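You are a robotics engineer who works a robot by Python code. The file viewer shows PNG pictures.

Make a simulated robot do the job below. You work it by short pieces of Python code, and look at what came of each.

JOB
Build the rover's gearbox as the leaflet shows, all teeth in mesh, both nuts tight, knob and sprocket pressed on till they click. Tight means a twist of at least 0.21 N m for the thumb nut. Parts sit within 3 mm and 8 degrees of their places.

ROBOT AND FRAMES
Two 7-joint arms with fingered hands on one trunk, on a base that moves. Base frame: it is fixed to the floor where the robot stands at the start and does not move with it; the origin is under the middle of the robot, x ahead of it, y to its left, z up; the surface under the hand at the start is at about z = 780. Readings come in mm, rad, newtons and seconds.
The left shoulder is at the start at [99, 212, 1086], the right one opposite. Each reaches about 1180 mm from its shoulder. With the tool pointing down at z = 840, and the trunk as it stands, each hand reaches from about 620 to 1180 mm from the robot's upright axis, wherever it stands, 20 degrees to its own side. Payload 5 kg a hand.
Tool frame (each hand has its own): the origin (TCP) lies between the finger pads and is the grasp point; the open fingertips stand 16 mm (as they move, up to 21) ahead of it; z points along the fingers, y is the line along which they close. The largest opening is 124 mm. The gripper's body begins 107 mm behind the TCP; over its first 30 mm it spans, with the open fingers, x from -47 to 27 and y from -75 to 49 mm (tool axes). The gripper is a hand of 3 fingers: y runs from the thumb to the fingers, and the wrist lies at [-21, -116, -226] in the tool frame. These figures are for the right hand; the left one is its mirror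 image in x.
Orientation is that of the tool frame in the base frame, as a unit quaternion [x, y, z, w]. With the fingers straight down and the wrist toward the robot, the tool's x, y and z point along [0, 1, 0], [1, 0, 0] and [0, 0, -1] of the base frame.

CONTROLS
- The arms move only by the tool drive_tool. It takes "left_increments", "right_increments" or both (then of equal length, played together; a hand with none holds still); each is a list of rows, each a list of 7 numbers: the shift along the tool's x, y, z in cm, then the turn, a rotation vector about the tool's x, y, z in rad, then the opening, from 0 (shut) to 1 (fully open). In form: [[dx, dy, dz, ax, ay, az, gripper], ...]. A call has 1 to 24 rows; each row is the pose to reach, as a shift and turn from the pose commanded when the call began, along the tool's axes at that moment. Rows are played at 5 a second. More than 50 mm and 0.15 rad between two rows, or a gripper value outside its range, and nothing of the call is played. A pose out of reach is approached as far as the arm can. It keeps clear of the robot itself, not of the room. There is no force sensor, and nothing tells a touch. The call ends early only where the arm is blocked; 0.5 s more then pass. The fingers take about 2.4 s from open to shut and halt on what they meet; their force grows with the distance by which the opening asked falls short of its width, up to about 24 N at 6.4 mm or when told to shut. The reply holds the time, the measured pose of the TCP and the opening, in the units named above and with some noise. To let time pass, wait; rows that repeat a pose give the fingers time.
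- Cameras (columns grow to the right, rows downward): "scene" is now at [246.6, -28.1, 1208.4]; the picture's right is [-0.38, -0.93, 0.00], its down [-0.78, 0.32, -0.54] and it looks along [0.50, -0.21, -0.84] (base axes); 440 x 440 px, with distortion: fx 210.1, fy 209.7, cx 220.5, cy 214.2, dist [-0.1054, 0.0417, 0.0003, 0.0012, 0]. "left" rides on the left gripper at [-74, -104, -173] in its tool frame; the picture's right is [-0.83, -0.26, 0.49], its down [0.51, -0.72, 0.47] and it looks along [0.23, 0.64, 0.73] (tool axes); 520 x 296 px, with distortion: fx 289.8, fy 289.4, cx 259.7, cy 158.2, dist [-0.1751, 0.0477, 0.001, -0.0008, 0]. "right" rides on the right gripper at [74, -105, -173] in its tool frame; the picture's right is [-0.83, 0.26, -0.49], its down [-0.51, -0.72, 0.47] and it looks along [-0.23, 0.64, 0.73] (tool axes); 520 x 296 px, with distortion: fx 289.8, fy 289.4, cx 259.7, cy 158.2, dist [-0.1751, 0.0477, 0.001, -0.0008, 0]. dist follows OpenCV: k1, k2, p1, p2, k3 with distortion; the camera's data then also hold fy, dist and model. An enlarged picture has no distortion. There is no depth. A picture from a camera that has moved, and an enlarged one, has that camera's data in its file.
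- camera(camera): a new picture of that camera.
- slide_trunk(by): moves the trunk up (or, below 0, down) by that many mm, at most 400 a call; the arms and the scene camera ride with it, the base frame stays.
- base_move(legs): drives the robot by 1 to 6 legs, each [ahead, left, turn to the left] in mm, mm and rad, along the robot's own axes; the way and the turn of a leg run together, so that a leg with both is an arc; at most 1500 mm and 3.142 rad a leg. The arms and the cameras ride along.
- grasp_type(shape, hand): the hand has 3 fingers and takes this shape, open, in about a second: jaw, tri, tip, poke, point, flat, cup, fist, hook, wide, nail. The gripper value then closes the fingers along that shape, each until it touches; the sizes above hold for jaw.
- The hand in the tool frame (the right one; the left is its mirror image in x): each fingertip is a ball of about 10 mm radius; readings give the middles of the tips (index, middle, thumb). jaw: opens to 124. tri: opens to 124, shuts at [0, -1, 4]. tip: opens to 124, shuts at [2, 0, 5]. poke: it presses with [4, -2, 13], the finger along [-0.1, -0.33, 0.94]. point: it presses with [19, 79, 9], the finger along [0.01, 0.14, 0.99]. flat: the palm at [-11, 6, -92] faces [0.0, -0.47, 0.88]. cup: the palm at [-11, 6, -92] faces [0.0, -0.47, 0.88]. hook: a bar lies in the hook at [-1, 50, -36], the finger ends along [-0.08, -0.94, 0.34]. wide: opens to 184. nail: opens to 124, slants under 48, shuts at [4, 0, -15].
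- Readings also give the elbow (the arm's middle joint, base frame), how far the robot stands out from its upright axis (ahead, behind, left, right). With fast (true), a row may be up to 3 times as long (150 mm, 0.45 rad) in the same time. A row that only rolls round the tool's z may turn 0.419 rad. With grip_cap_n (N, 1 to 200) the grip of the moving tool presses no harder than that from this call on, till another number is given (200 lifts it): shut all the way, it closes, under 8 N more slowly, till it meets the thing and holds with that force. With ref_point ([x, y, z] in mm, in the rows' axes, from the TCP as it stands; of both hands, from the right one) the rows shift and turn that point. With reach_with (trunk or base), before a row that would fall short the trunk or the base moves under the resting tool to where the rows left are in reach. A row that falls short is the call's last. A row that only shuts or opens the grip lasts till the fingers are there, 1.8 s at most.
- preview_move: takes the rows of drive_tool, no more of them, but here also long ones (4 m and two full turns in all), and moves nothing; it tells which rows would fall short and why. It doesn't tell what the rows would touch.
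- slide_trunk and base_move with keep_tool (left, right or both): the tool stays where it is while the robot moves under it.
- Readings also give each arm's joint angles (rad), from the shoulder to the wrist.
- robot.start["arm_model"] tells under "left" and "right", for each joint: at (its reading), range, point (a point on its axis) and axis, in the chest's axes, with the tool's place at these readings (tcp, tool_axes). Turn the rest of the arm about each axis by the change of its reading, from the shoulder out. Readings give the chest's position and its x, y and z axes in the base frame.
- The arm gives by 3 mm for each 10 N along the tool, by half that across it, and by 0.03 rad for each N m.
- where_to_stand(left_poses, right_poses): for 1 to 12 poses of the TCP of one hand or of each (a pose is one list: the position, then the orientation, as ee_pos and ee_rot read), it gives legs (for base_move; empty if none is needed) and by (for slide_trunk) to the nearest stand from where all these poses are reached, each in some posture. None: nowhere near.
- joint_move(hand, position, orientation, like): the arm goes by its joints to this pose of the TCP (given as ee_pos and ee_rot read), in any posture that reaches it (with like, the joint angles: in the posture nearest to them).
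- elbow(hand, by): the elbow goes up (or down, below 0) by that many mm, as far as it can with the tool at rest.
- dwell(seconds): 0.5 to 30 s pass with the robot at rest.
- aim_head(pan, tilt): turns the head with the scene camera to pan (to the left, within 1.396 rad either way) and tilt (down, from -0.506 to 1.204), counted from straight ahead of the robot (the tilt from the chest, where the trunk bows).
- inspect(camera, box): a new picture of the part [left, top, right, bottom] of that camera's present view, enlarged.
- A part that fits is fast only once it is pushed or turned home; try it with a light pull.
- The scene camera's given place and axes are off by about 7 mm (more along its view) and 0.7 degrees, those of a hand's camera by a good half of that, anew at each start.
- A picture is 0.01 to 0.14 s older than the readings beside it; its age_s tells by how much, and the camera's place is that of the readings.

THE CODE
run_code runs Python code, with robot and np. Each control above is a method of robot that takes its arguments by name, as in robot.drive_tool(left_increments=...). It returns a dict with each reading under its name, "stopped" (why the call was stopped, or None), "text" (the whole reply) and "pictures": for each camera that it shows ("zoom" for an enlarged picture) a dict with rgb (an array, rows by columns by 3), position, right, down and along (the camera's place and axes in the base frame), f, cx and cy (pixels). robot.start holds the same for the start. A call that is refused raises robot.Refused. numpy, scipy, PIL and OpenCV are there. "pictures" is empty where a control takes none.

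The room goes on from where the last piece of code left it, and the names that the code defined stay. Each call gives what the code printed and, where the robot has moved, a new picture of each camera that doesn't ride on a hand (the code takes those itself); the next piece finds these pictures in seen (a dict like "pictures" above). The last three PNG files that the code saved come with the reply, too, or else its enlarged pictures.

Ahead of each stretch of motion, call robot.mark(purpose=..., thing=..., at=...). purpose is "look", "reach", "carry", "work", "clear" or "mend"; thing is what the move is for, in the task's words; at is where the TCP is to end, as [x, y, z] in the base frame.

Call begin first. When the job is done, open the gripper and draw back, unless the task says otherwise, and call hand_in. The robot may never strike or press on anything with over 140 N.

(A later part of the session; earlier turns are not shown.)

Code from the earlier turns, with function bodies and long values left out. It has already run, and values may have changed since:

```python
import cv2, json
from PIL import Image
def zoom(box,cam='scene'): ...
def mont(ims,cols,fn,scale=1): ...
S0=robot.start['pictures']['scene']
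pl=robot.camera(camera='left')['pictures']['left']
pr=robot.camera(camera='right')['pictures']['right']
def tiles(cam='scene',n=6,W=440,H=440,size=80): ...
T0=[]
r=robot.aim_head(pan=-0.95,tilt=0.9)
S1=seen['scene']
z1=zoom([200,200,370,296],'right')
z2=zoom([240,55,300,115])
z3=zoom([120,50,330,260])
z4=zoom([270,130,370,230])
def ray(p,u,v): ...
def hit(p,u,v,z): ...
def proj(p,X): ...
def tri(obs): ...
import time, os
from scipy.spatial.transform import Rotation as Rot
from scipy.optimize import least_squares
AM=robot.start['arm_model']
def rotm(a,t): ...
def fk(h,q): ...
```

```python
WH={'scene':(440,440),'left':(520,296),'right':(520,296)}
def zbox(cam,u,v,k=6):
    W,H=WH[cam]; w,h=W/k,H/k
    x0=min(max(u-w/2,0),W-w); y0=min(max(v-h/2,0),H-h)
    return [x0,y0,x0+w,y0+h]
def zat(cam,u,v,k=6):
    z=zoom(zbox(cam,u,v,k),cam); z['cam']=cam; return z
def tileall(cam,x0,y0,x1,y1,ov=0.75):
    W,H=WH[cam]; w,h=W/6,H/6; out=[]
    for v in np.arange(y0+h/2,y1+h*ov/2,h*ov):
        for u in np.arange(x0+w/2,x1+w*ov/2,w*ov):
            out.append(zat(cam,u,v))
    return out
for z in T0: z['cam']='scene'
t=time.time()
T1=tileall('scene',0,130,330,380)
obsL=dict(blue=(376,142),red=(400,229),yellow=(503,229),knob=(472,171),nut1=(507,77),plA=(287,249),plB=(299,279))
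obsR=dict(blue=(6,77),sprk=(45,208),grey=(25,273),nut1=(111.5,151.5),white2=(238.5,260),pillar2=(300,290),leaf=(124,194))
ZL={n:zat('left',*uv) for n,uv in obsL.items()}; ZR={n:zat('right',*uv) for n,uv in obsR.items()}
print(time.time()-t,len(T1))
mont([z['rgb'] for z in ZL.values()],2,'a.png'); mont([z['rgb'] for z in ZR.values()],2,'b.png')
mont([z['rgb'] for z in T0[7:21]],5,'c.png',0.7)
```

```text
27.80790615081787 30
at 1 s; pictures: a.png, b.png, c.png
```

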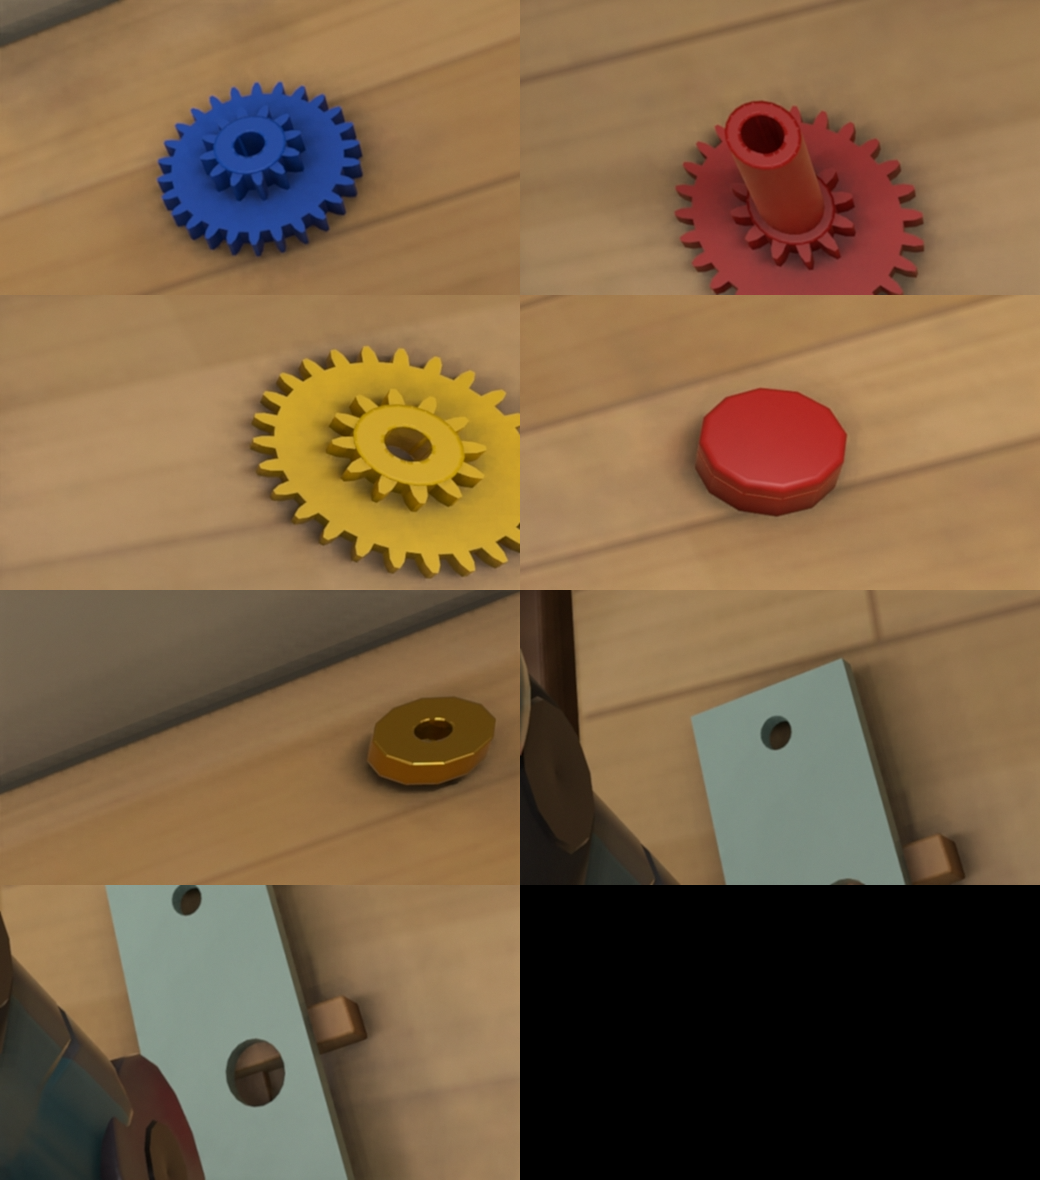

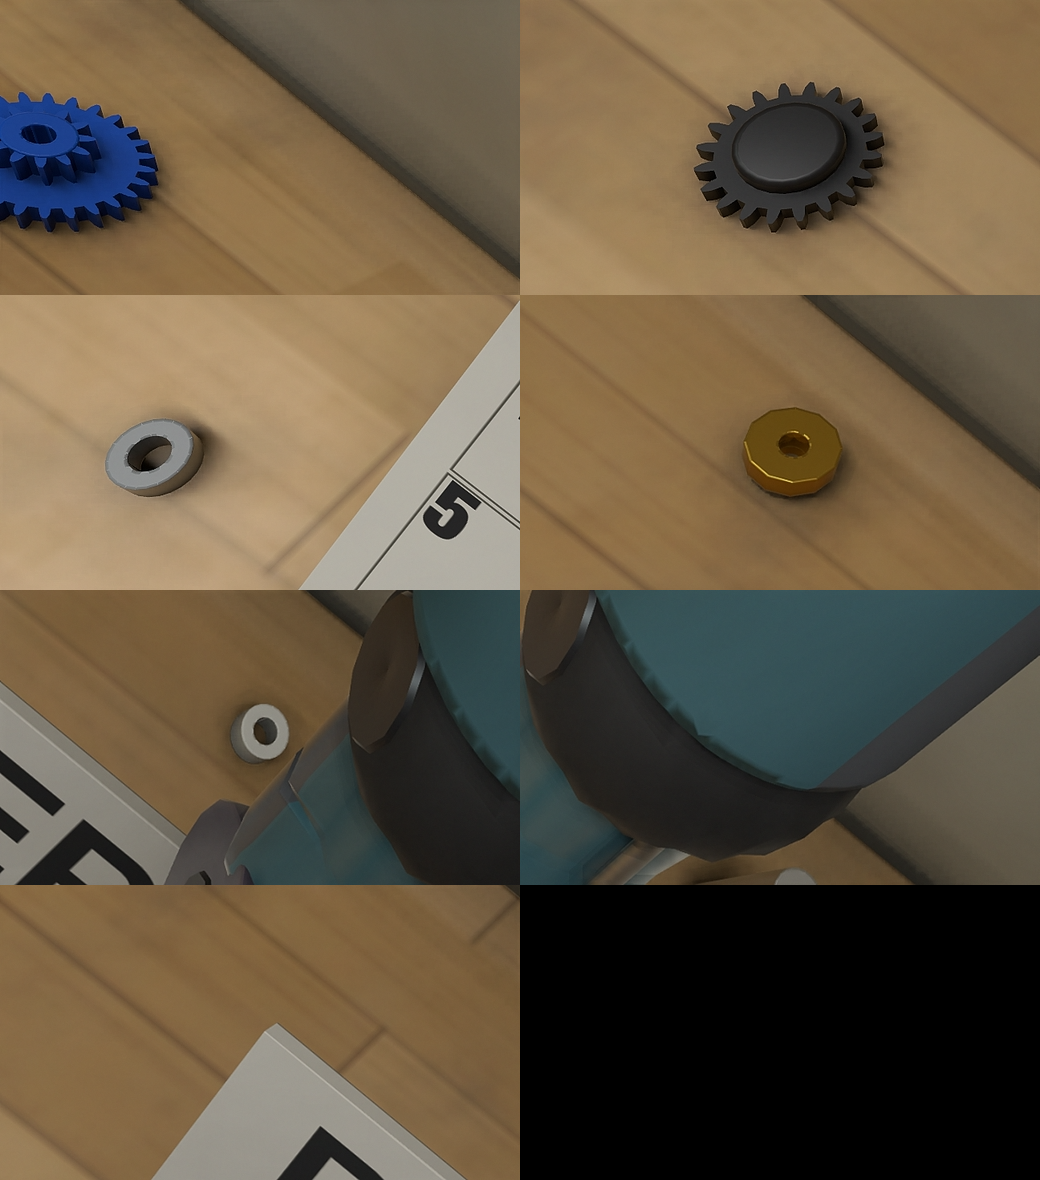

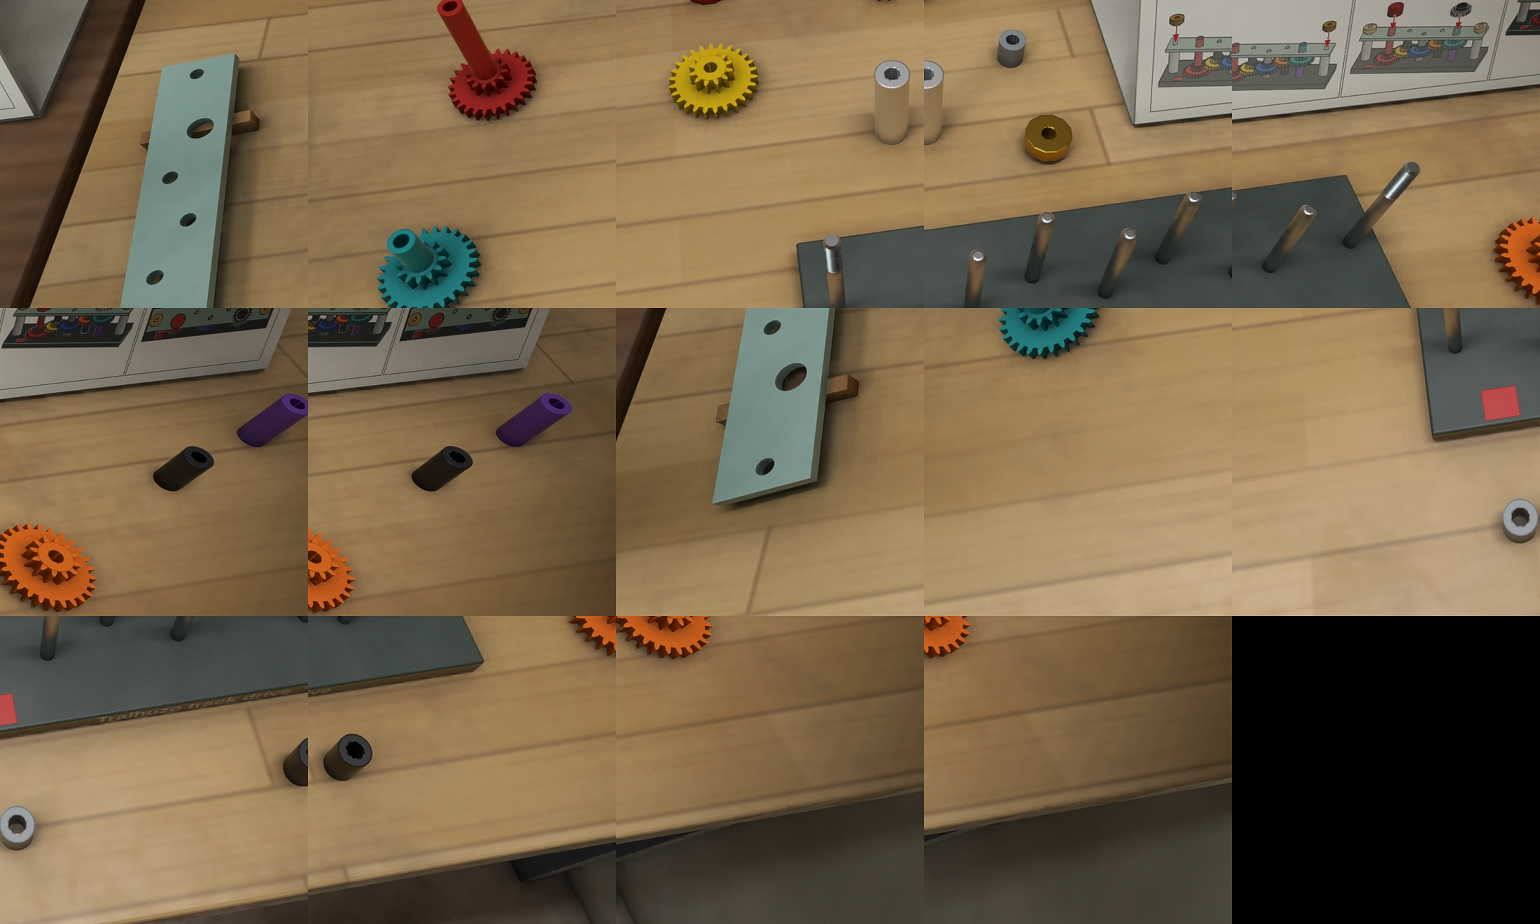

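```python
from scipy.ndimage import map_coordinates, gaussian_filter
CAL={c:np.zeros(6) for c in WH}   # shift (cam axes, mm), turn (cam axes, rad)
def cor(p,cal=None):
    if p.get('fixed'): return p
    c=(CAL if cal is None else cal)[p['cam']]
    R=np.stack([p['right'],p['down'],p['along']],1).astype(float)
    U,_,Vt=np.linalg.svd(R);R=U@Vt
    q=dict(p); q['position']=np.array(p['position'])+R@c[:3]; R=R@Rot.from_rotvec(c[3:]).as_matrix()
    q['right'],q['down'],q['along']=R.T; q['fixed']=True
    return q
S0['cam']='scene';S1['cam']='scene';pl['cam']='left';pr['cam']='right'
def best(tiles,X):
    b=None
    for z in tiles:
        u,v=proj(cor(z),X)[0];H,W=z['rgb'].shape[:2];m=min(u,v,W-u,H-v)
        if b is None or m>b[0]: b=(m,z)
    return b[1] if b[0]>5 else None
def samp(img,uv):
    return np.stack([map_coordinates(img[...,c],[uv[:,1],uv[:,0]],order=1,mode='nearest') for c in range(3)],-1)
def circ(X,r,n=72,a0=0,a1=2*np.pi):
    a=np.linspace(a0,a1,n,endpoint=False); return np.array(X)+r*np.stack([np.cos(a),np.sin(a),0*a],1)
def fitcircle(z,X,r,search=3,rs=(0.85,1,1.15),fixr=False,a0=0,a1=2*np.pi,w0=0.7):
    p=cor(z); img=gaussian_filter(z['rgb'].astype(float),(0.8,0.8,0)); img=np.log(img+20)
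    X=np.array(X,float); n=60; D=circ([0,0,0],1,n,a0,a1)
    bst=(-1,X,r)
    g=np.arange(-search,search+.01,0.4) if search>0 else np.array([0.])
    O=np.array([[a,b,0] for a in g for b in g])
    for k in rs:
        A=(X+O[:,None]+D[None]*(r*k-0.45)).reshape(-1,3);B=(X+O[:,None]+D[None]*(r*k+0.45)).reshape(-1,3)
        s=np.sqrt(np.linalg.norm(samp(img,proj(p,A))-samp(img,proj(p,B)),axis=1)).reshape(len(O),n).mean(1)
        i=s.argmax()
        if s[i]>bst[0]: bst=(s[i],X+O[i],r*k)
    _,X,r=bst
    for w in (w0,0.5,0.4):
        t=np.linspace(-w-0.1,w+0.1,33)
        P=X+D[:,None]*(r+t)[None,:,None]
        I=samp(img,proj(p,P.reshape(-1,3))).reshape(n,len(t),3)
        G=np.linalg.norm(I[:,2:]-I[:,:-2],axis=2); j=G.argmax(1); wt=np.sqrt(G.max(1)/G.max()); E=X+D*(r+t[1:-1][j])[:,None]
        f=least_squares(lambda x:wt*(np.hypot(E[:,0]-x[0],E[:,1]-x[1])-(r if fixr else x[2])),[X[0],X[1],r],loss='soft_l1',f_scale=0.08)
        X=np.array([f.x[0],f.x[1],X[2]]); r=r if fixr else f.x[2]
    u,v=proj(p,X)[0]
    return dict(z=z,u=u,v=v,X=X,r=r,rms=float(np.sqrt(np.mean(f.fun**2))),ring=proj(p,circ(X,r,24)))
def crop(o,label='',half=45,S=3):
    z=o['z'];u,v=o['u'],o['v']
    M=np.array([[S,0,-(u-half)*S],[0,S,-(v-half)*S]],float)
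    im=cv2.warpAffine(z['rgb'],M,(2*half*S,2*half*S),flags=cv2.INTER_CUBIC)
    for a,b in o.get('ring',[]): cv2.circle(im,(int(round((a-u+half)*S)),int(round((b-v+half)*S))),1,(0,255,0),-1)
    cv2.drawMarker(im,(half*S,half*S),(255,0,255),cv2.MARKER_CROSS,8,1)
    cv2.putText(im,label,(3,14),cv2.FONT_HERSHEY_SIMPLEX,0.5,(255,255,255),1)
    return im
# heights (guess) and radii
FE=dict(blue=(796,4),yellow=(796,4),orange=(796,4),red=(855,4),teal=(820,4),knob=(797,14),sprk=(797,11),nut1=(795,3.5),nut2=(795,3.5),pillar=(835,4),grey=(797,4),white=(790,4),black1=(805,4),black2=(805,4),purple=(820,4),white2=(790,4),
        hA=(795,4),hB=(795,8),hC=(795,4),hD=(795,4),hE=(795,4),hF=(795,8),hG=(795,4))
clk={'hA':(7,196,74),'hB':(7,200,128),'hC':(7,170,178),'hD':(7,188,220),'hE':(7,155,277),'red':(8,143,6),'teal':(8,93,241),'yellow':(9,94,67),'pillar':(9,275,73),'grey':(10,88,40),'nut2':(10,124,133),'black2':(12,199,149),'orange':(12,56,248),'purple':(13,248,95),'hF':(14,175,69),'hG':(14,149,158),'white':(17,17,208),'black1':(18,47,134)}
G0={n:hit(T0[i],u/0.7,v/0.7,FE[n][0]) for n,(i,u,v) in clk.items()}
for n,uv in dict(blue=(144,151),knob=(181,169),sprk=(223.5,166),nut1=(216,136)).items(): G0[n]=hit(S0,*uv,FE[n][0])
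OBS=[];ims=[]
for n,X in G0.items():
    for tag,T in (('s0',T0),('s1',T1)):
        z=best(T,X)
        if z is None: continue
        o=fitcircle(z,X,FE[n][1],search=4 if tag=='s0' else 7);o['n']=n;o['tag']=tag;OBS.append(o);ims.append(crop(o,n+tag+' %.1f'%o['r'],half=36,S=2))
for ZZ,cl,tag in ((ZL,dict(blue=(249,144),red=(243,133),yellow=(408,149),knob=(253,140),nut1=(433,138),plA=(256,143),plB=(256,187)),'l0'),(ZR,dict(blue=(39,133),sprk=(269,142),grey=(150,160),nut1=(273,149),white2=(265,141)),'r0')):
    for k,uv in cl.items():
        n={'plA':'hA','plB':'hB'}.get(k,k)
        o=fitcircle(ZZ[k],hit(ZZ[k],*uv,FE[n][0]),FE[n][1],search=1.5);o['n']=n;o['tag']=tag;OBS.append(o);ims.append(crop(o,n+tag+' %.1f'%o['r'],half=72,S=1))
mont(ims,9,'a.png',1.15)
```

```text
at 1 s; pictures: a.png
```

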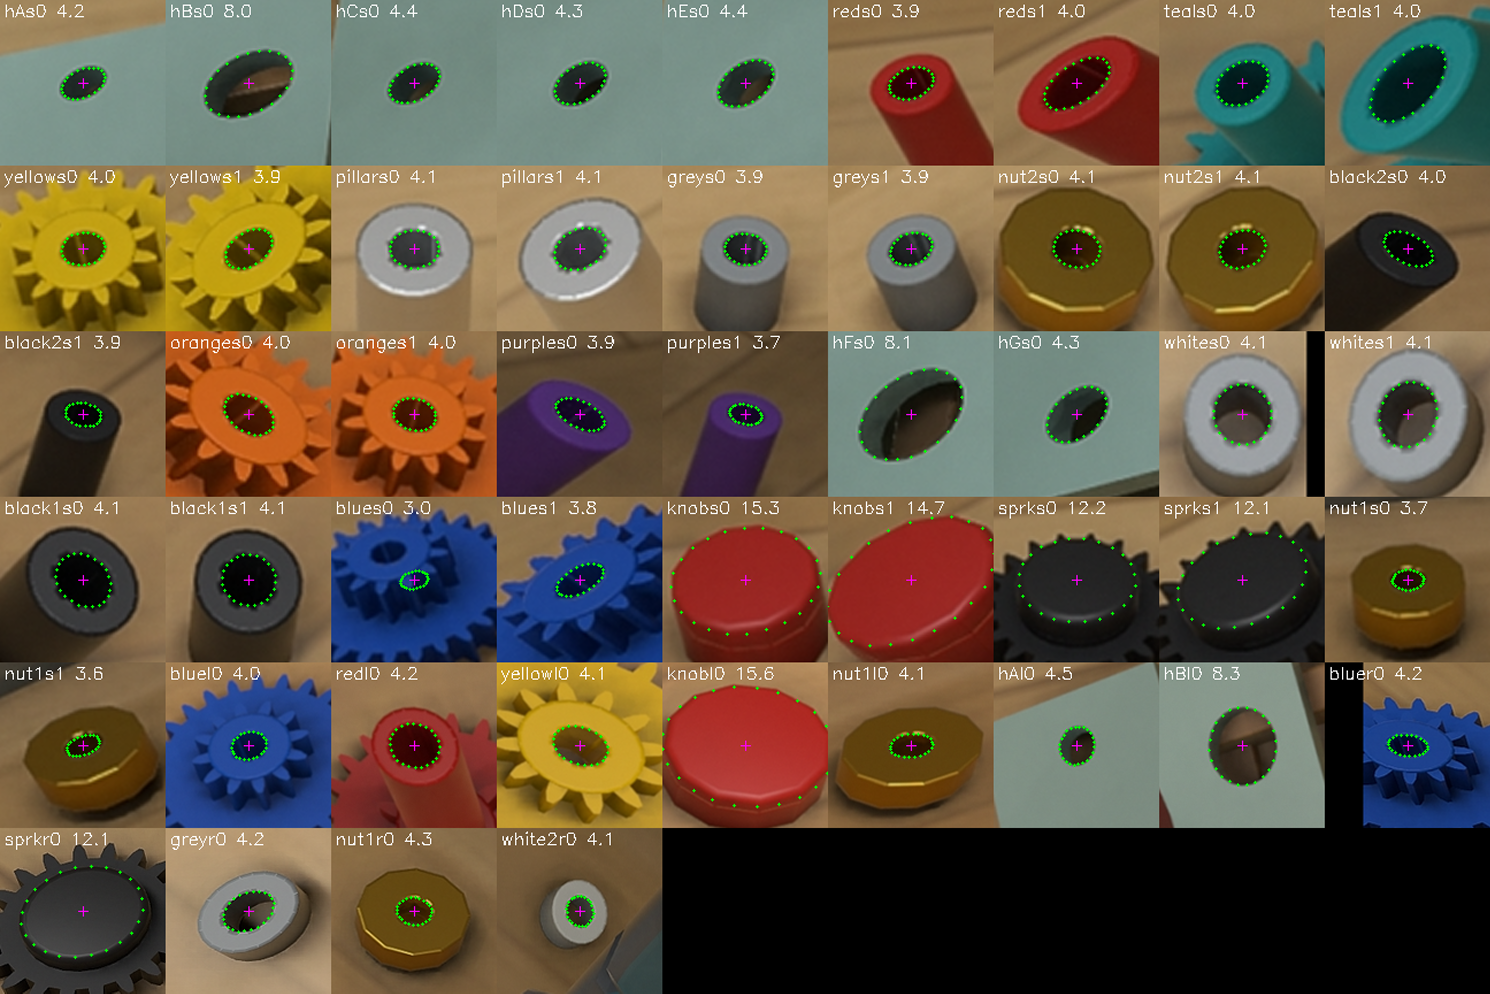

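```python
OBS=[o for o in OBS if not(o['n']=='blue' and o['tag']=='s0')]
z=best(T0,G0['blue']); u,v=proj(z,G0['blue'])[0]
o=fitcircle(z,hit(z,u-10,v-10,796),4,search=3);o['n']='blue';o['tag']='s0';OBS.append(o);print(o['r'])
PT={n:np.array(X) for n,X in G0.items()}; PT['white2']=[o for o in OBS if o['n']=='white2'][0]['X']
def BA(OBS,verbose=True,zprior={},sig=0.3):
    global CAL
    names=sorted(set(o['n'] for o in OBS)); cams=list(WH)
    idx={n:i for i,n in enumerate(names)}
    for o in OBS:
        if o['n'] not in PT: PT[o['n']]=np.array(o['X'])
    x0=np.concatenate([np.concatenate([CAL[c]*[1,1,1,500,500,500] for c in cams])]+[PT[n] for n in names])
    Rs=[];Ps=[];xy=[]
    for o in OBS:
        p=o['z'];R=np.stack([p['right'],p['down'],p['along']],1).astype(float);U,_,Vt=np.linalg.svd(R);Rs.append(U@Vt);Ps.append(p['position'])
        d=ray(p,o['u'],o['v'])[1]; xy.append(Rs[-1].T@d)
    Rs=np.array(Rs);Ps=np.array(Ps,float);xy=np.array(xy);ci=np.array([cams.index(o['z']['cam']) for o in OBS]);pi=np.array([idx[o['n']] for o in OBS]);w=np.array([o.get('w',1) for o in OBS])
    def err(x):
        C=x[:18].reshape(3,6);X=x[18:].reshape(-1,3)
        Y=np.einsum('nji,nj->ni',Rs,X[pi]-Ps)-C[ci,:3]
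        d=np.einsum('nij,nj->ni',Rot.from_rotvec(C[:,3:]/500).as_matrix()[ci],xy)
        return Y-d*(Y*d).sum(1)[:,None]
    def res(x):
        C=x[:18].reshape(3,6);X=x[18:].reshape(-1,3)
        sg=np.array([[4,4,6,4,4,4],[2.5,2.5,3.5,2.5,2.5,2.5],[2.5,2.5,3.5,2.5,2.5,2.5]])
        zp=[(X[idx[n],2]-zprior.get(n,(x0[18+3*idx[n]+2],50))[0])/zprior.get(n,(0,50))[1] for n in names]
        eq=[(X[idx[a],2]-X[idx[b],2]-d)/0.15 for a,b,d in ZEQ if a in idx and b in idx]
        return np.concatenate([(err(x)*w[:,None]).ravel()/sig,(C/sg).ravel(),zp,eq])
    f=least_squares(res,x0,loss='soft_l1',f_scale=2.0)
    for i,c in enumerate(cams): CAL[c]=f.x[6*i:6*i+6]/[1,1,1,500,500,500]
    cov=np.linalg.inv(f.jac.T@f.jac); sd=np.sqrt(np.diag(cov))
    e=np.linalg.norm(err(f.x),axis=1)
    for n in names: PT[n]=f.x[18+3*idx[n]:21+3*idx[n]]
    for o,ee in zip(OBS,e): o['e']=ee
    for i,c in enumerate(cams): print(c,CAL[c][:3].round(2),np.degrees(CAL[c][3:]).round(3),sd[6*i:6*i+6].round(1))
    print('rms',np.sqrt((e**2).mean()).round(2))
    if verbose:
        for n in names: print(n,PT[n].round(1),sd[18+3*idx[n]:21+3*idx[n]].round(1),' '.join('%s:%.1f'%(o['tag'],o['e']) for o in OBS if o['n']==n))
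ZEQ=[('blue','yellow',0),('blue','orange',0),('nut1','nut2',0)]+[('hA','h'+k,0) for k in 'BCDEFG']
for o in OBS:
    if o['n'] in('knob','sprk','nut1','nut2'): o['w']=0.4
BA(OBS)
```

```text
3.661479749703741
scene [-2.24 -1.15 -7.4 ] [-0.062 -0.993 -0.566] [0.8 1.5 2.  0.7 1.1 1.3]
left [ 0.29  0.   -2.76] [-0.148  0.089 -0.306] [2.  1.8 2.7 1.7 2.  1.5]
right [0.93 2.59 2.9 ] [-0.401  0.269  0.027] [2.2 2.3 2.7 2.5 2.5 1.7]
rms 0.16
black1 [ 302.5 -215.8  806.5] [1.4 2.5 6.1] s0:0.0 s1:0.0
black2 [ 338.4 -536.3  806.4] [2.6 7.5 7. ] s0:0.0 s1:0.0
blue [803.5  15.1 797.5] [4.2 2.2 4.2] s1:0.0 l0:0.1 r0:0.0 s0:0.1
grey [ 560.1 -215.6  797.2] [2.6 1.9 3.9] s0:0.0 s1:0.0 r0:0.0
hA [710.8 217.3 797.4] [3.5 2.8 4.3] s0:0.0 l0:0.0
hB [660.3 214.9 797.4] [3.1 2.6 4.3] s0:0.0 l0:0.0
hC [626.  232.8 797.4] [3.  2.7 4.3] s0:0.0
hD [589.  222.  797.4] [2.7 2.5 4.3] s0:0.0
hE [554.7 239.8 797.4] [2.5 2.6 4.3] s0:0.0
hF [517.6 228.9 797.4] [2.3 2.4 4.3] s0:0.0
hG [468.5 241.  797.4] [2.  2.4 4.3] s0:0.0
knob [683.  -70.6 796.4] [3.6 1.8 4.4] s0:0.4 s1:0.6 l0:0.5
nut1 [ 784.8 -214.8  793.3] [4.3 2.4 4.3] s0:0.2 s1:0.2 l0:0.2 r0:0.3
nut2 [ 489.2 -206.3  793.3] [2.4 1.8 4.3] s0:0.1 s1:0.1
orange [ 318.3 -413.6  797.5] [1.7 2.8 4.2] s0:0.0 s1:0.0
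pillar [ 525.2 -142.2  836.6] [4.1 1.9 5.7] s0:0.1 s1:0.1
purple [ 344.  -614.8  815.8] [2.9 9.1 7.2] s0:0.0 s1:0.0
red [645.3  59.5 857.7] [3.  1.8 3.9] s0:0.1 s1:0.1 l0:0.1
sprk [ 646.9 -185.5  796.6] [3.1 2.  4.1] s0:0.3 s1:0.1 r0:0.3
teal [520.7 114.8 822.2] [4.7 2.8 6.9] s0:0.0 s1:0.0
white [326.8 -69.6 797.1] [1.5 0.9 6.2] s0:0.0 s1:0.0
white2 [ 719.3 -500.3  790. ] [19.3 19.4 50. ] r0:0.0
yellow [600.2 -52.5 797.5] [2.8 1.5 4.2] s0:0.0 s1:0.0 l0:0.1
at 1 s; pictures: none, as the robot has not moved
```

```python
ims=[zoom(b)['rgb'] for b in ([110,0,195,85],[115,25,160,70],[155,40,200,85])]
ims.append(zoom([225,75,285,135])['rgb'])
mont(ims,2,'a.png',1.4)
# rectify leaflet icons from stored tiles
ims=[zoom(b)['rgb'] for b in ([226,80,256,110],[252,70,282,100],[226,108,264,146],[170,125,230,185])]
mont(ims,2,'b.png',1.4)
```

```text
at 1 s; pictures: a.png, b.png
```

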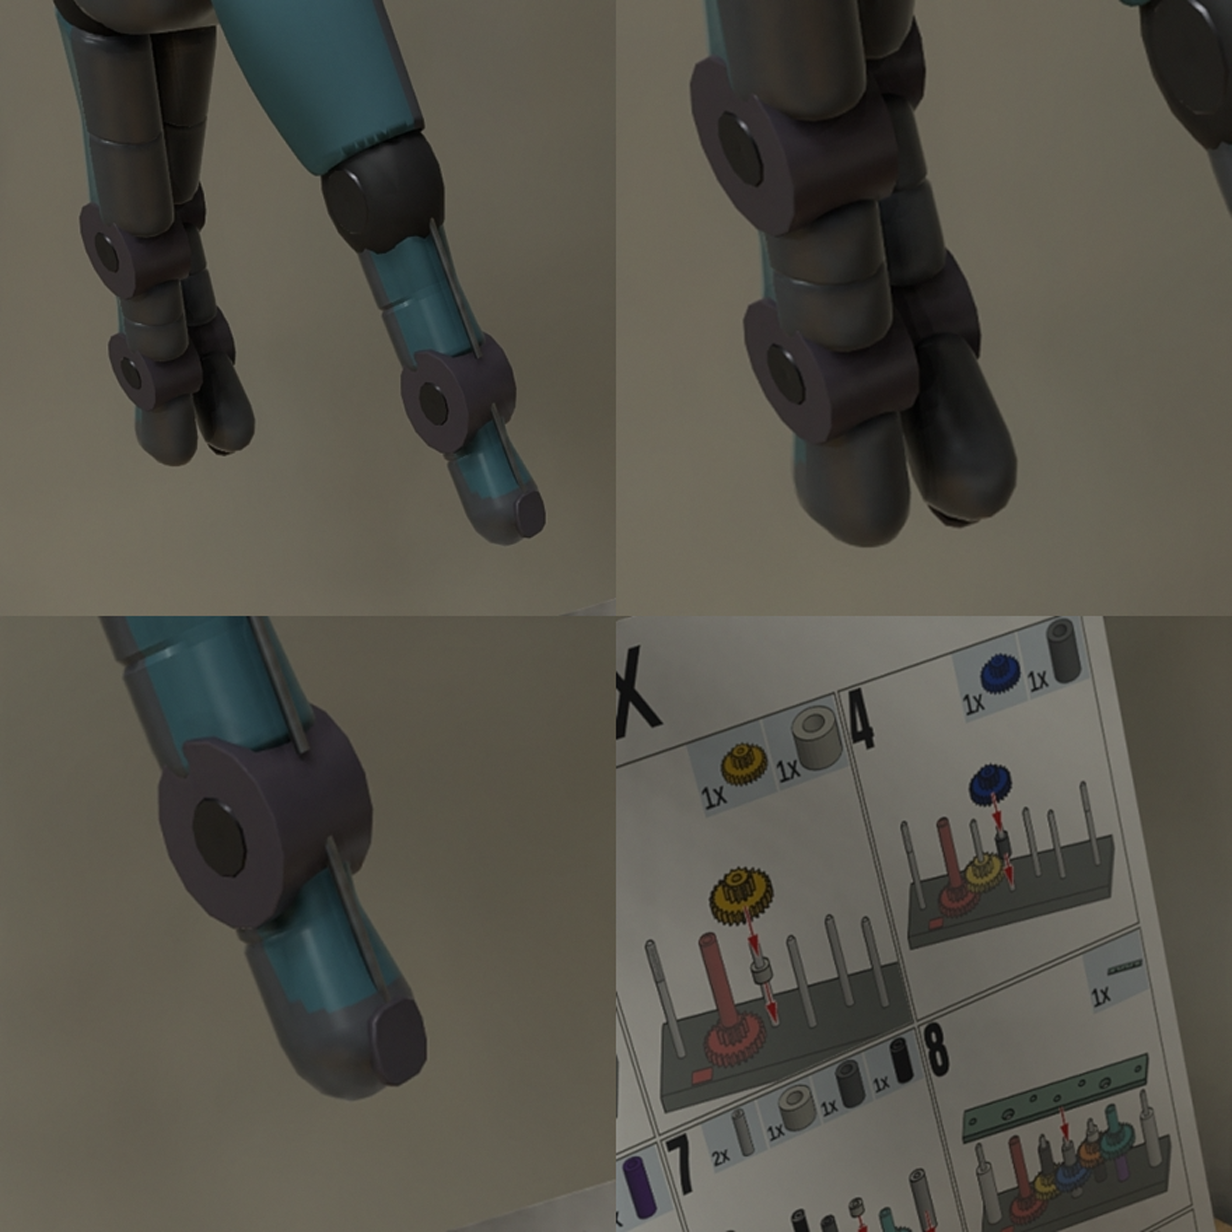

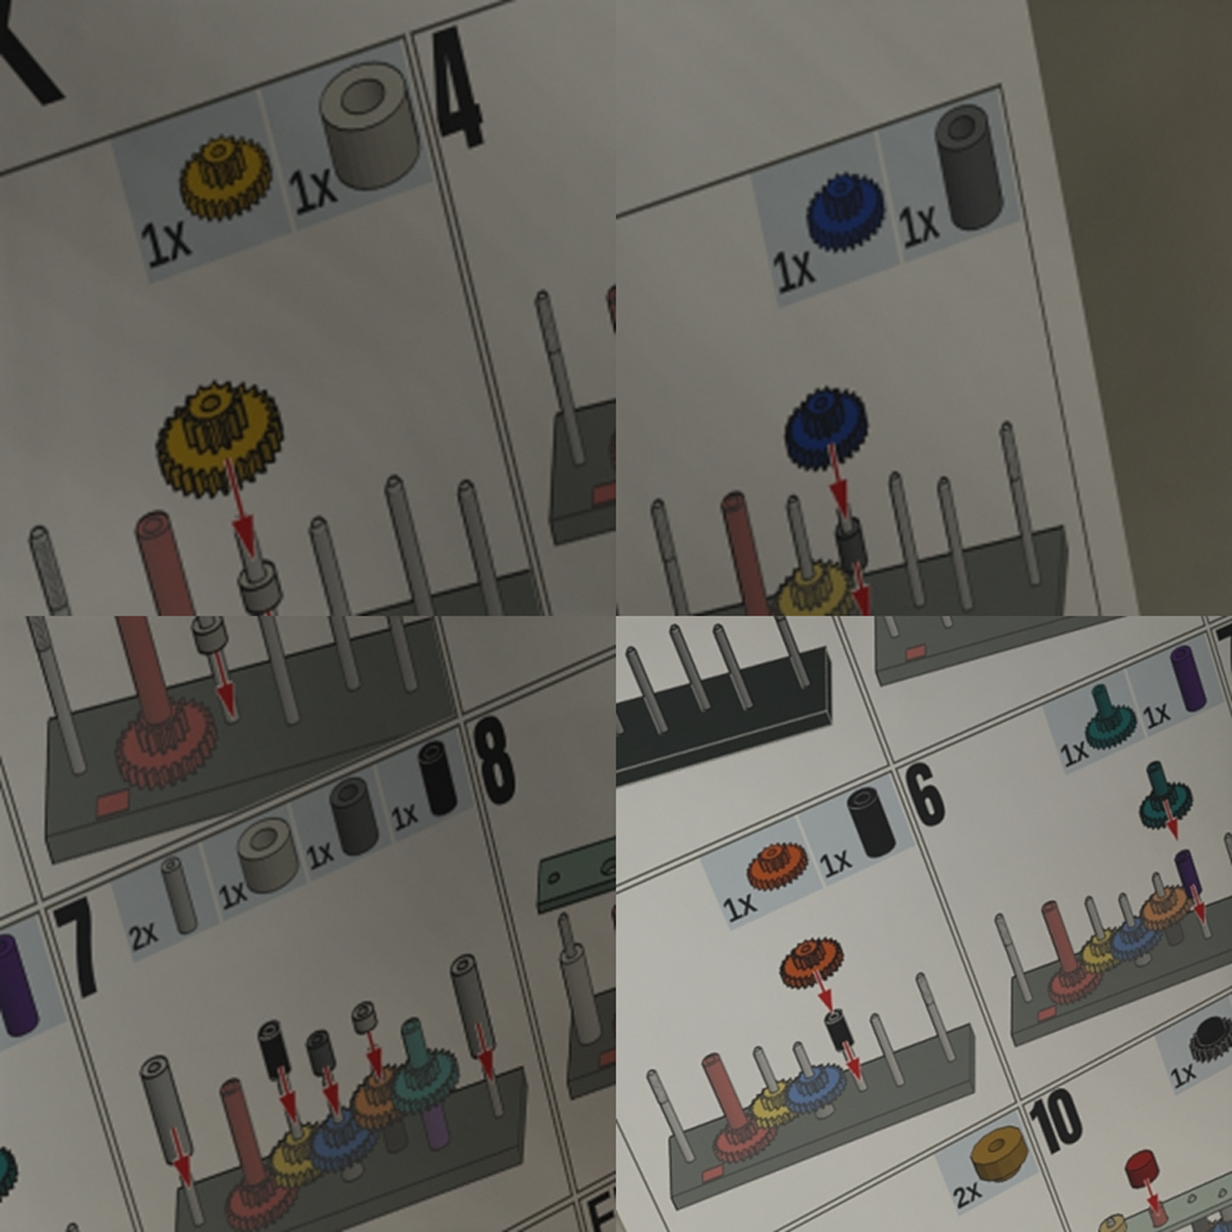

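```python
def Rdown(yaw):
    # tool z down, tool y along heading yaw
    y=np.array([np.cos(yaw),np.sin(yaw),0]);z=np.array([0,0,-1.]);return np.stack([np.cross(y,z),y,z],1)
def Rz(a): return rotm([0,0,1],a)
def jac(h,q):
    p,R,P,A=fk(h,q);J=np.zeros((6,7));J[:3]=np.cross(A,p-P).T/300;J[3:]=A.T;return p,R,P,J
RG={h:np.array(AM[h]['range']) for h in AM}
def ik(h,pw,Rw,q0,C,c,iters=60,null=0.15):
    pt=C.T@(np.array(pw)-c);Rt=C.T@Rw;q=np.array(q0,float);lo,hi=RG[h].T;mid=(lo+hi)/2;half=(hi-lo)/2
    for k in range(iters):
        p,R,P,J=jac(h,q);e=np.r_[(pt-p)/300,Rot.from_matrix(Rt@R.T).as_rotvec()]
        Ji=J.T@np.linalg.inv(J@J.T+1e-3*np.eye(6));s=(q-mid)/half
        dq=Ji@e-(null if k<iters-8 else 0)*(np.eye(7)-Ji@J)@(s**3)
        dq*=min(1,0.3/max(abs(dq).max(),1e-9));q=np.clip(q+dq,lo,hi)
    p,R,P,J=jac(h,q);e=np.r_[(pt-p),300*Rot.from_matrix(Rt@R.T).as_rotvec()]
    return q,np.linalg.norm(e),np.minimum(q-lo,hi-q).min(),P@C.T+c
C0=np.array(robot.start['chest axes']).T;c0=np.array(robot.start['chest position'])
TH=np.radians(-12.8);NN=np.array([np.cos(TH),np.sin(TH),0]);UU=np.array([-np.sin(TH),np.cos(TH),0])
print({n:(round(X@NN),round(X@UU)) for n,X in PT.items()})
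def stand(n,u,hd=TH): return Rz(hd)@C0, Rz(hd)@c0+n*NN+u*UU
for n0 in (0,-120,-240):
    C,c=stand(n0,-100)
    print('stand',n0)
    for h,tg in (('right',[(428,-100,850),(428,-230,880),(428,20,880),(340,0,800),(470,-520,810)]),('left',[(428,-100,850),(428,20,880),(620,200,850),(810,-35,800)])):
        for (n,u,z) in tg:
            s=''
            for yaw in (-90,-60,-30,0,30,60,90,120):
                sg=1 if h=='right' else -1
                q,e,m,P=ik(h,n*NN+u*UU+[0,0,z],Rdown(TH+sg*np.radians(yaw)),AM[h]['at'],C,c)
                s+=' %4d:%s'%(yaw,'%.2f'%m if e<2 else ' -- ')
            print(h,(n,u,z),s)
```

```text
{'hA': (645, 369), 'hB': (596, 356), 'hC': (559, 366), 'hD': (525, 347), 'hE': (488, 357), 'red': (616, 201), 'teal': (482, 227), 'yellow': (597, 82), 'pillar': (544, -22), 'grey': (594, -86), 'nut2': (523, -93), 'black2': (449, -448), 'orange': (402, -333), 'purple': (472, -523), 'hF': (454, 338), 'hG': (403, 339), 'white': (334, 5), 'black1': (343, -143), 'blue': (780, 193), 'knob': (682, 82), 'sprk': (672, -38), 'nut1': (813, -36), 'white2': (812, -329)}
stand 0
right (428, -100, 850)   -90:0.18  -60:0.09  -30: --     0: --    30: --    60: --    90: --   120: -- 
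right (428, -230, 880)   -90:0.03  -60: --   -30: --     0: --    30: --    60: --    90: --   120: -- 
right (428, 20, 880)   -90:0.16  -60:0.18  -30:0.19    0:0.06   30: --    60:0.02   90:0.14  120: -- 
right (340, 0, 800)   -90:0.26  -60:0.20  -30:0.06    0: --    30: --    60: --    90: --   120: -- 
right (470, -520, 810)   -90: --   -60: --   -30: --     0: --    30: --    60: --    90: --   120: -- 
left (428, -100, 850)   -90: --   -60: --   -30: --     0: --    30: --    60: --    90:0.02  120:0.16
left (428, 20, 880)   -90: --   -60: --   -30: --     0: --    30: --    60: --    90: --   120:0.12
left (620, 200, 850)   -90: --   -60: --   -30:0.14    0:0.16   30:0.26   60:0.41   90:0.57  120:0.33
left (810, -35, 800)   -90:0.00  -60:0.03  -30:0.21    0:0.50   30:0.71   60:0.79   90:0.61  120:0.36
stand -120
right (428, -100, 850)   -90:0.14  -60:0.17  -30:0.16    0:0.07   30:0.07   60:0.16   90: --   120: -- 
right (428, -230, 880)   -90:0.04  -60:0.07  -30:0.01    0: --    30:0.01   60:0.03   90: --   120: -- 
right (428, 20, 880)   -90:0.11  -60:0.17  -30:0.26    0:0.25   30:0.21   60:0.27   90: --   120: -- 
right (340, 0, 800)   -90:0.21  -60:0.23  -30:0.20    0:0.07   30:0.02   60:0.07   90:0.02  120: -- 
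right (470, -520, 810)   -90: --   -60:0.18  -30:0.15    0:0.21   30: --    60: --    90: --   120: -- 
left (428, -100, 850)   -90: --   -60:0.09  -30:0.06    0:0.07   30:0.07   60:0.16   90:0.31  120:0.46
left (428, 20, 880)   -90: --   -60:0.00  -30:0.02    0: --    30:0.01   60:0.13   90:0.28  120:0.42
left (620, 200, 850)   -90: --   -60:0.04  -30:0.32    0:0.45   30:0.56   60:0.72   90:0.49  120:0.23
left (810, -35, 800)   -90: --   -60:0.07  -30:0.33    0:0.62   30:0.80   60:0.76   90:0.52  120:0.21
stand -240
right (428, -100, 850)   -90:0.12  -60:0.19  -30:0.29    0:0.34   30:0.35   60:0.12   90: --   120: -- 
right (428, -230, 880)   -90:0.06  -60:0.12  -30:0.25    0:0.25   30:0.30   60: --    90: --   120: -- 
right (428, 20, 880)   -90:0.09  -60:0.18  -30:0.30    0:0.48   30:0.47   60:0.30   90: --   120: -- 
right (340, 0, 800)   -90:0.17  -60:0.22  -30:0.30    0:0.28   30:0.26   60:0.33   90: --   120: -- 
right (470, -520, 810)   -90:0.06  -60:0.25  -30:0.43    0:0.48   30: --    60: --    90: --   120: -- 
left (428, -100, 850)   -90: --   -60:0.03  -30:0.09    0:0.31   30:0.35   60:0.46   90:0.62  120:0.48
left (428, 20, 880)   -90:0.00  -60:0.00  -30:0.11    0:0.25   30:0.31   60:0.44   90:0.60  120:0.39
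left (620, 200, 850)   -90: --   -60:0.10  -30:0.39    0:0.67   30:0.78   60:0.64   90:0.39  120:0.11
left (810, -35, 800)   -90: --   -60:0.35  -30:0.55    0:0.65   30:0.65   60:0.40   90: --   120: --
at 1 s; pictures: none, as the robot has not moved
```

```python
z=zoom([180,0,440,260]);z['cam']='scene';p=cor(z)
im=cv2.resize(z['rgb'],None,fx=2.5,fy=2.5,interpolation=cv2.INTER_CUBIC)
q=robot.start['right_joint angles'];pp,R,P,A=fk('right',q);Pw=P@C0.T+c0
E,W=Pw[3],Pw[5]
for t in np.linspace(0,1,9):
    X=E+(W-E)*t;uv=proj(p,X)[0]*2.5;d=(X-p['position'])@p['along']
    ax=(W-E)/np.linalg.norm(W-E);s=np.cross(ax,X-p['position']);s/=np.linalg.norm(s)
    for k in range(-80,81,20):
        a=proj(p,X+s*k)[0]*2.5;cv2.circle(im,(int(a[0]),int(a[1])),3,(255,0,0) if k%40==0 else (0,255,0),-1)
Image.fromarray(im).save('a.png')
nu=lambda X:np.array([X@NN,X@UU,X[2]]).round(0)
c0_=cor(S0);c1_=cor(S1)
zl=ZR['leaf']
print('topL',nu(tri([(c0_,279.5,66),(c1_,131,103.5),(cor(zl),265,146)])[0]))
for n,uv in dict(leafL=(276,205),leafR=(419,188),leafback=(258,154),tab1=(0,355),tab2=(440,277),tab3=(73,147),tab4=(278,124)).items(): print(n,nu(hit(c0_,*uv,780)))
print('right wall',nu(hit(c1_,300,140,780)),nu(hit(c1_,355,172,780)))
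print('back wall',nu(hit(cor(pr),0,25,780)),nu(hit(cor(pr),255,240,780)),nu(hit(cor(pl),250,152,780)),nu(hit(cor(pl),519,51,780)))
z=ZR['pillar2'];print('pillar2',nu(hit(cor(z),277,292,836)), nu(hit(cor(z1|{'cam':'right'}),310,290,836)))
```

```text
topL [ 677. -149. 1043.]
leafL [ 528. -151.  780.]
leafR [ 524. -577.  780.]
leafback [ 722. -153.  780.]
tab1 [283. 432. 780.]
tab2 [ 290. -451.  780.]
tab3 [865. 444. 780.]
tab4 [ 865. -262.  780.]
right wall [ 577. -701.  780.] [ 344. -688.  780.]
back wall [856. 321. 780.] [ 870. -339.  780.] [868. 434. 780.] [863. -86. 780.]
pillar2 [ 810. -451.  836.] [ 809. -451.  836.]
at 1 s; pictures: a.png
```

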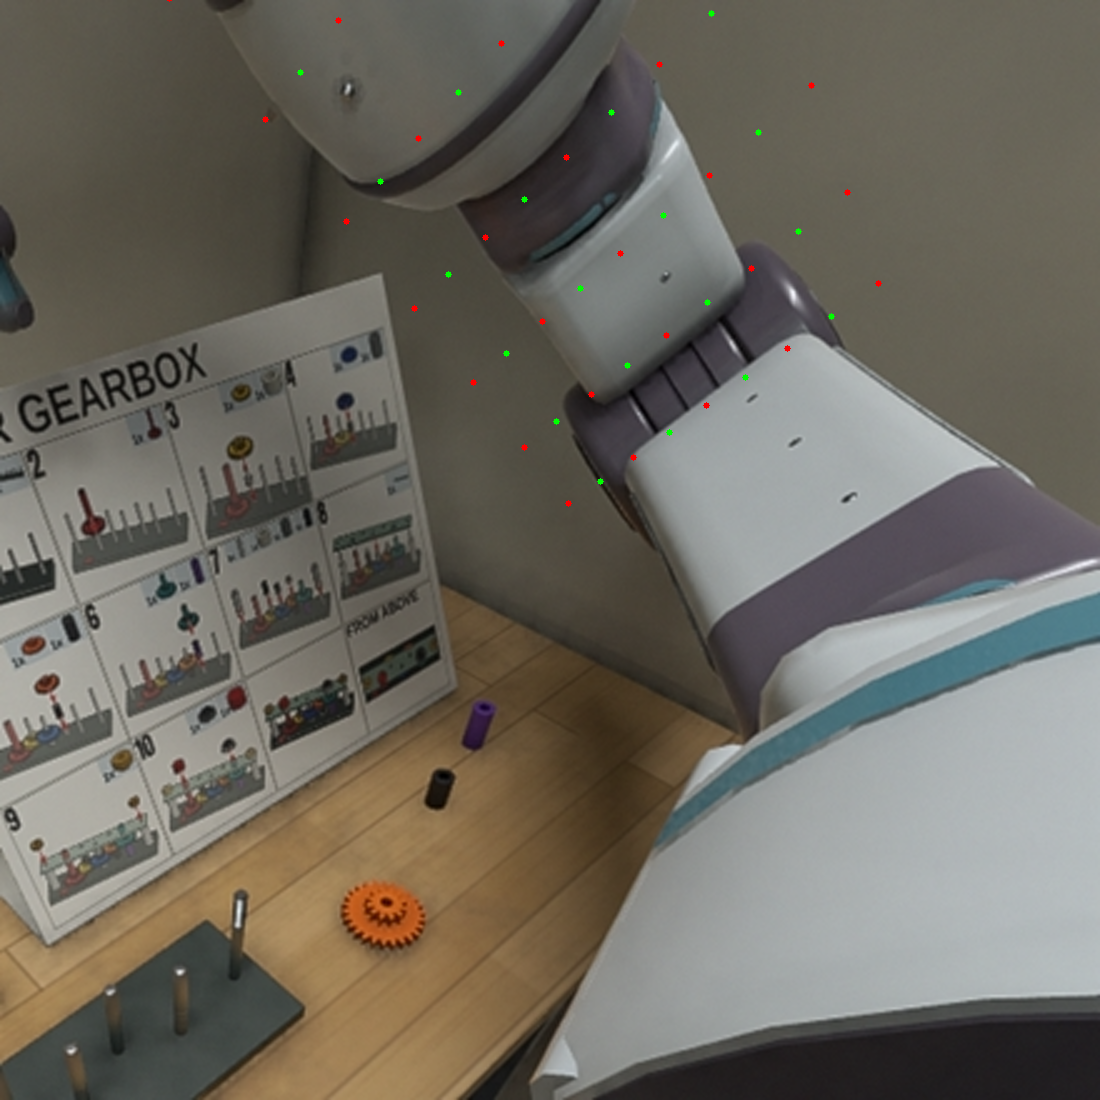

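```python
o,d=ray(cor(z if False else S1),235,45); 
z=zoom([215,10,255,70]);z['cam']='scene';Image.fromarray(z['rgb']).save('a.png')
t=(865-o@NN)/(d@NN);print('corner',nu(o+d*t))
def TF(n,u,z): return n*NN+u*UU+np.array([0,0,z])
def spheres(h,P,pw,Rw):
    S,E,W=P[1],P[3],P[5]; sg=1 if h=='right' else -1; L=[]
    for t,r in ((.3,85),(.55,80),(.8,70),(1,68)): L.append((*(S+(E-S)*t),r))
    for t,r in ((.2,50),(.42,75),(.55,75),(.7,65),(.85,55),(1,50)): L.append((*(E+(W-E)*t),r))
    for x,y,zz,r in ((-21,-83,-182,45),(-15,-45,-135,45),(-10,0,-115,40),(-8,30,-95,32),(74,-105,-178,24),(45,-100,-180,20),(5,-55,-95,26),(0,-52,-55,16),(9,55,-55,14),(-16,55,-55,14),(0,-38,-22,13),(9,42,-22,13),(-16,42,-22,13)):
        L.append((*(pw+Rw@[sg*x,y,zz]),r))
    return np.array(L)
def clear(Sp):
    n=Sp[:,:3]@NN;u=Sp[:,:3]@UU;z=Sp[:,2];r=Sp[:,3]
    a=np.array([526,780.]);b=np.array([679,1045.]);d=b-a
    t=np.clip(((n-a[0])*d[0]+(z-a[1])*d[1])/(d@d),0,1)
    du=np.maximum(np.maximum(u+149,-579-u),0)
    dl=np.sqrt((n-a[0]-t*d[0])**2+(z-a[1]-t*d[1])**2+du**2)-r
    du2=np.maximum(470-u,0); dl2=np.sqrt((n-a[0]-t*d[0])**2+(z-a[1]-t*d[1])**2+du2**2)-r
    return dict(leaf=dl,leaf2=dl2,wall=863-n-r,side=u+695-r)
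def Rtool(yaw,ty=0,tx=0): return Rdown(TH+np.radians(yaw))@rotm([0,1,0],np.radians(ty))@rotm([1,0,0],np.radians(tx))
def elbowfam(h,pw,Rw,q0,C,c):
    q,e,m,P=ik(h,pw,Rw,q0,C,c)
    if e>2: return []
    out=[(q,m,P)]
    for sg in (1,-1):
        qq=q.copy();prev=None
        for k in range(22):
            J=jac(h,qq)[3];nv=np.linalg.svd(J)[2][-1]
            if prev is None: nv*=sg*np.sign(nv[2])
            elif nv@prev<0: nv=-nv
            prev=nv;qq,e,m,P=ik(h,pw,Rw,qq+0.16*nv,C,c,iters=4,null=0)
            if e>3 or m<0.02: break
            out.append((qq,m,P))
    return out
QR=np.array([1.744,1.178,-0.428,2.087,1.297,-1.8,0.657]);QL=np.array(AM['left']['at'])
t0=time.time()
for h,q0,sg in (('left',QL,-1),('right',QR,1)):
  for (n0,u0,dz) in ((-150,60,0),(0,0,0),(-100,60,150),(0,0,250)):
    C,c=stand(n0,u0,np.radians(-20));c=c+[0,0,dz]
    for tg in ((812,-329,792),(810,-451,825)):
        b=(-999,)
        for yaw in (60,75,90):
            for ty in (0,10,20):
              for tx in (0,-15):
                Rw=Rtool(sg*yaw,-sg*ty,tx);pw=TF(*tg)
                for q,m,P in elbowfam(h,pw,Rw,q0,C,c):
                    cl=clear(spheres(h,P,pw,Rw));v=min(x.min() for x in cl.values())
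                    if v>b[0]: b=(round(v),yaw,ty,tx,round(m,2),nu(P[3]),nu(P[5]),{k:(round(x.min()),int(x.argmin())) for k,x in cl.items()})
        print(h,(n0,u0,dz),tg,b)
print(time.time()-t0)
```

```text
corner [ 865. -613. 1049.]
left (-150, 60, 0) (812, -329, 792) (13, 90, 20, -15, np.float64(0.33), array([ 433.,  128., 1024.]), array([ 768., -159.,  976.]), {'leaf': (13, 7), 'leaf2': (330, 3), 'wall': (33, 11), 'side': (313, 19)})
left (-150, 60, 0) (810, -451, 825) (-999,)
left (0, 0, 0) (812, -329, 792) (33, 90, 20, -15, np.float64(0.62), array([555., 217., 875.]), array([ 768., -159.,  976.]), {'leaf': (48, 8), 'leaf2': (186, 3), 'wall': (33, 11), 'side': (313, 19)})
left (0, 0, 0) (810, -451, 825) (0, 90, 10, 0, np.float64(0.07), array([ 547.,    0., 1205.]), array([ 792., -335., 1051.]), {'leaf': (0, 6), 'leaf2': (426, 1), 'wall': (17, 11), 'side': (175, 18)})
left (-100, 60, 150) (812, -329, 792) (19, 90, 20, -15, np.float64(0.36), array([ 457.,  146., 1059.]), array([ 768., -159.,  976.]), {'leaf': (19, 7), 'leaf2': (312, 3), 'wall': (33, 11), 'side': (313, 19)})
left (-100, 60, 150) (810, -451, 825) (-35, 60, 20, -15, np.float64(0.03), array([4.220e+02, 1.000e+00, 1.147e+03]), array([ 687., -326., 1009.]), {'leaf': (-35, 8), 'leaf2': (475, 3), 'wall': (19, 22), 'side': (181, 18)})
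left (0, 0, 250) (812, -329, 792) (30, 90, 20, -15, np.float64(0.6), array([ 555.,  201., 1123.]), array([ 768., -159.,  976.]), {'leaf': (30, 8), 'leaf2': (239, 3), 'wall': (33, 11), 'side': (313, 19)})
left (0, 0, 250) (810, -451, 825) (12, 90, 10, 0, np.float64(0.07), array([ 537.,  -36., 1256.]), array([ 792., -335., 1051.]), {'leaf': (12, 7), 'leaf2': (490, 2), 'wall': (17, 11), 'side': (175, 18)})
right (-150, 60, 0) (812, -329, 792) (-28, 60, 20, 0, np.float64(0.09), array([ 300., -442., 1186.]), array([ 705., -401., 1011.]), {'leaf': (-28, 8), 'leaf2': (752, 13), 'wall': (10, 22), 'side': (185, 3)})
right (-150, 60, 0) (810, -451, 825) (-25, 60, 20, -15, np.float64(0.79), array([ 251., -499.,  987.]), array([ 687., -576., 1009.]), {'leaf': (-25, 9), 'leaf2': (848, 0), 'wall': (19, 22), 'side': (69, 9)})
right (0, 0, 0) (812, -329, 792) (-23, 90, 0, 0, np.float64(0.07), array([ 433., -523., 1190.]), array([ 833., -445., 1018.]), {'leaf': (-23, 7), 'leaf2': (758, 18), 'wall': (-20, 9), 'side': (104, 3)})
right (0, 0, 0) (810, -451, 825) (-10, 90, 20, -15, np.float64(0.21), array([ 330., -628., 1090.]), array([ 766., -621., 1009.]), {'leaf': (-10, 7), 'leaf2': (861, 0), 'wall': (35, 11), 'side': (-5, 5)})
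right (-100, 60, 150) (812, -329, 792) (-25, 60, 0, 0, np.float64(0.06), array([ 372., -427., 1207.]), array([ 773., -440., 1018.]), {'leaf': (-25, 7), 'leaf2': (768, 18), 'wall': (-4, 19), 'side': (186, 6)})
right (-100, 60, 150) (810, -451, 825) (-15, 60, 0, 0, np.float64(0.03), array([ 369., -427., 1181.]), array([ 771., -562., 1051.]), {'leaf': (-15, 8), 'leaf2': (844, 0), 'wall': (-2, 19), 'side': (83, 9)})
right (0, 0, 250) (812, -329, 792) (-9, 60, 0, 0, np.float64(0.11), array([ 440., -529., 1297.]), array([ 773., -440., 1018.]), {'leaf': (-9, 8), 'leaf2': (768, 18), 'wall': (-4, 19), 'side': (98, 3)})
right (0, 0, 250) (810, -451, 825) (10, 90, 10, 0, np.float64(0.12), array([ 415., -555., 1283.]), array([ 792., -567., 1051.]), {'leaf': (10, 7), 'leaf2': (871, 18), 'wall': (17, 11), 'side': (58, 6)})
34.09710192680359
at 1 s; pictures: a.png
```

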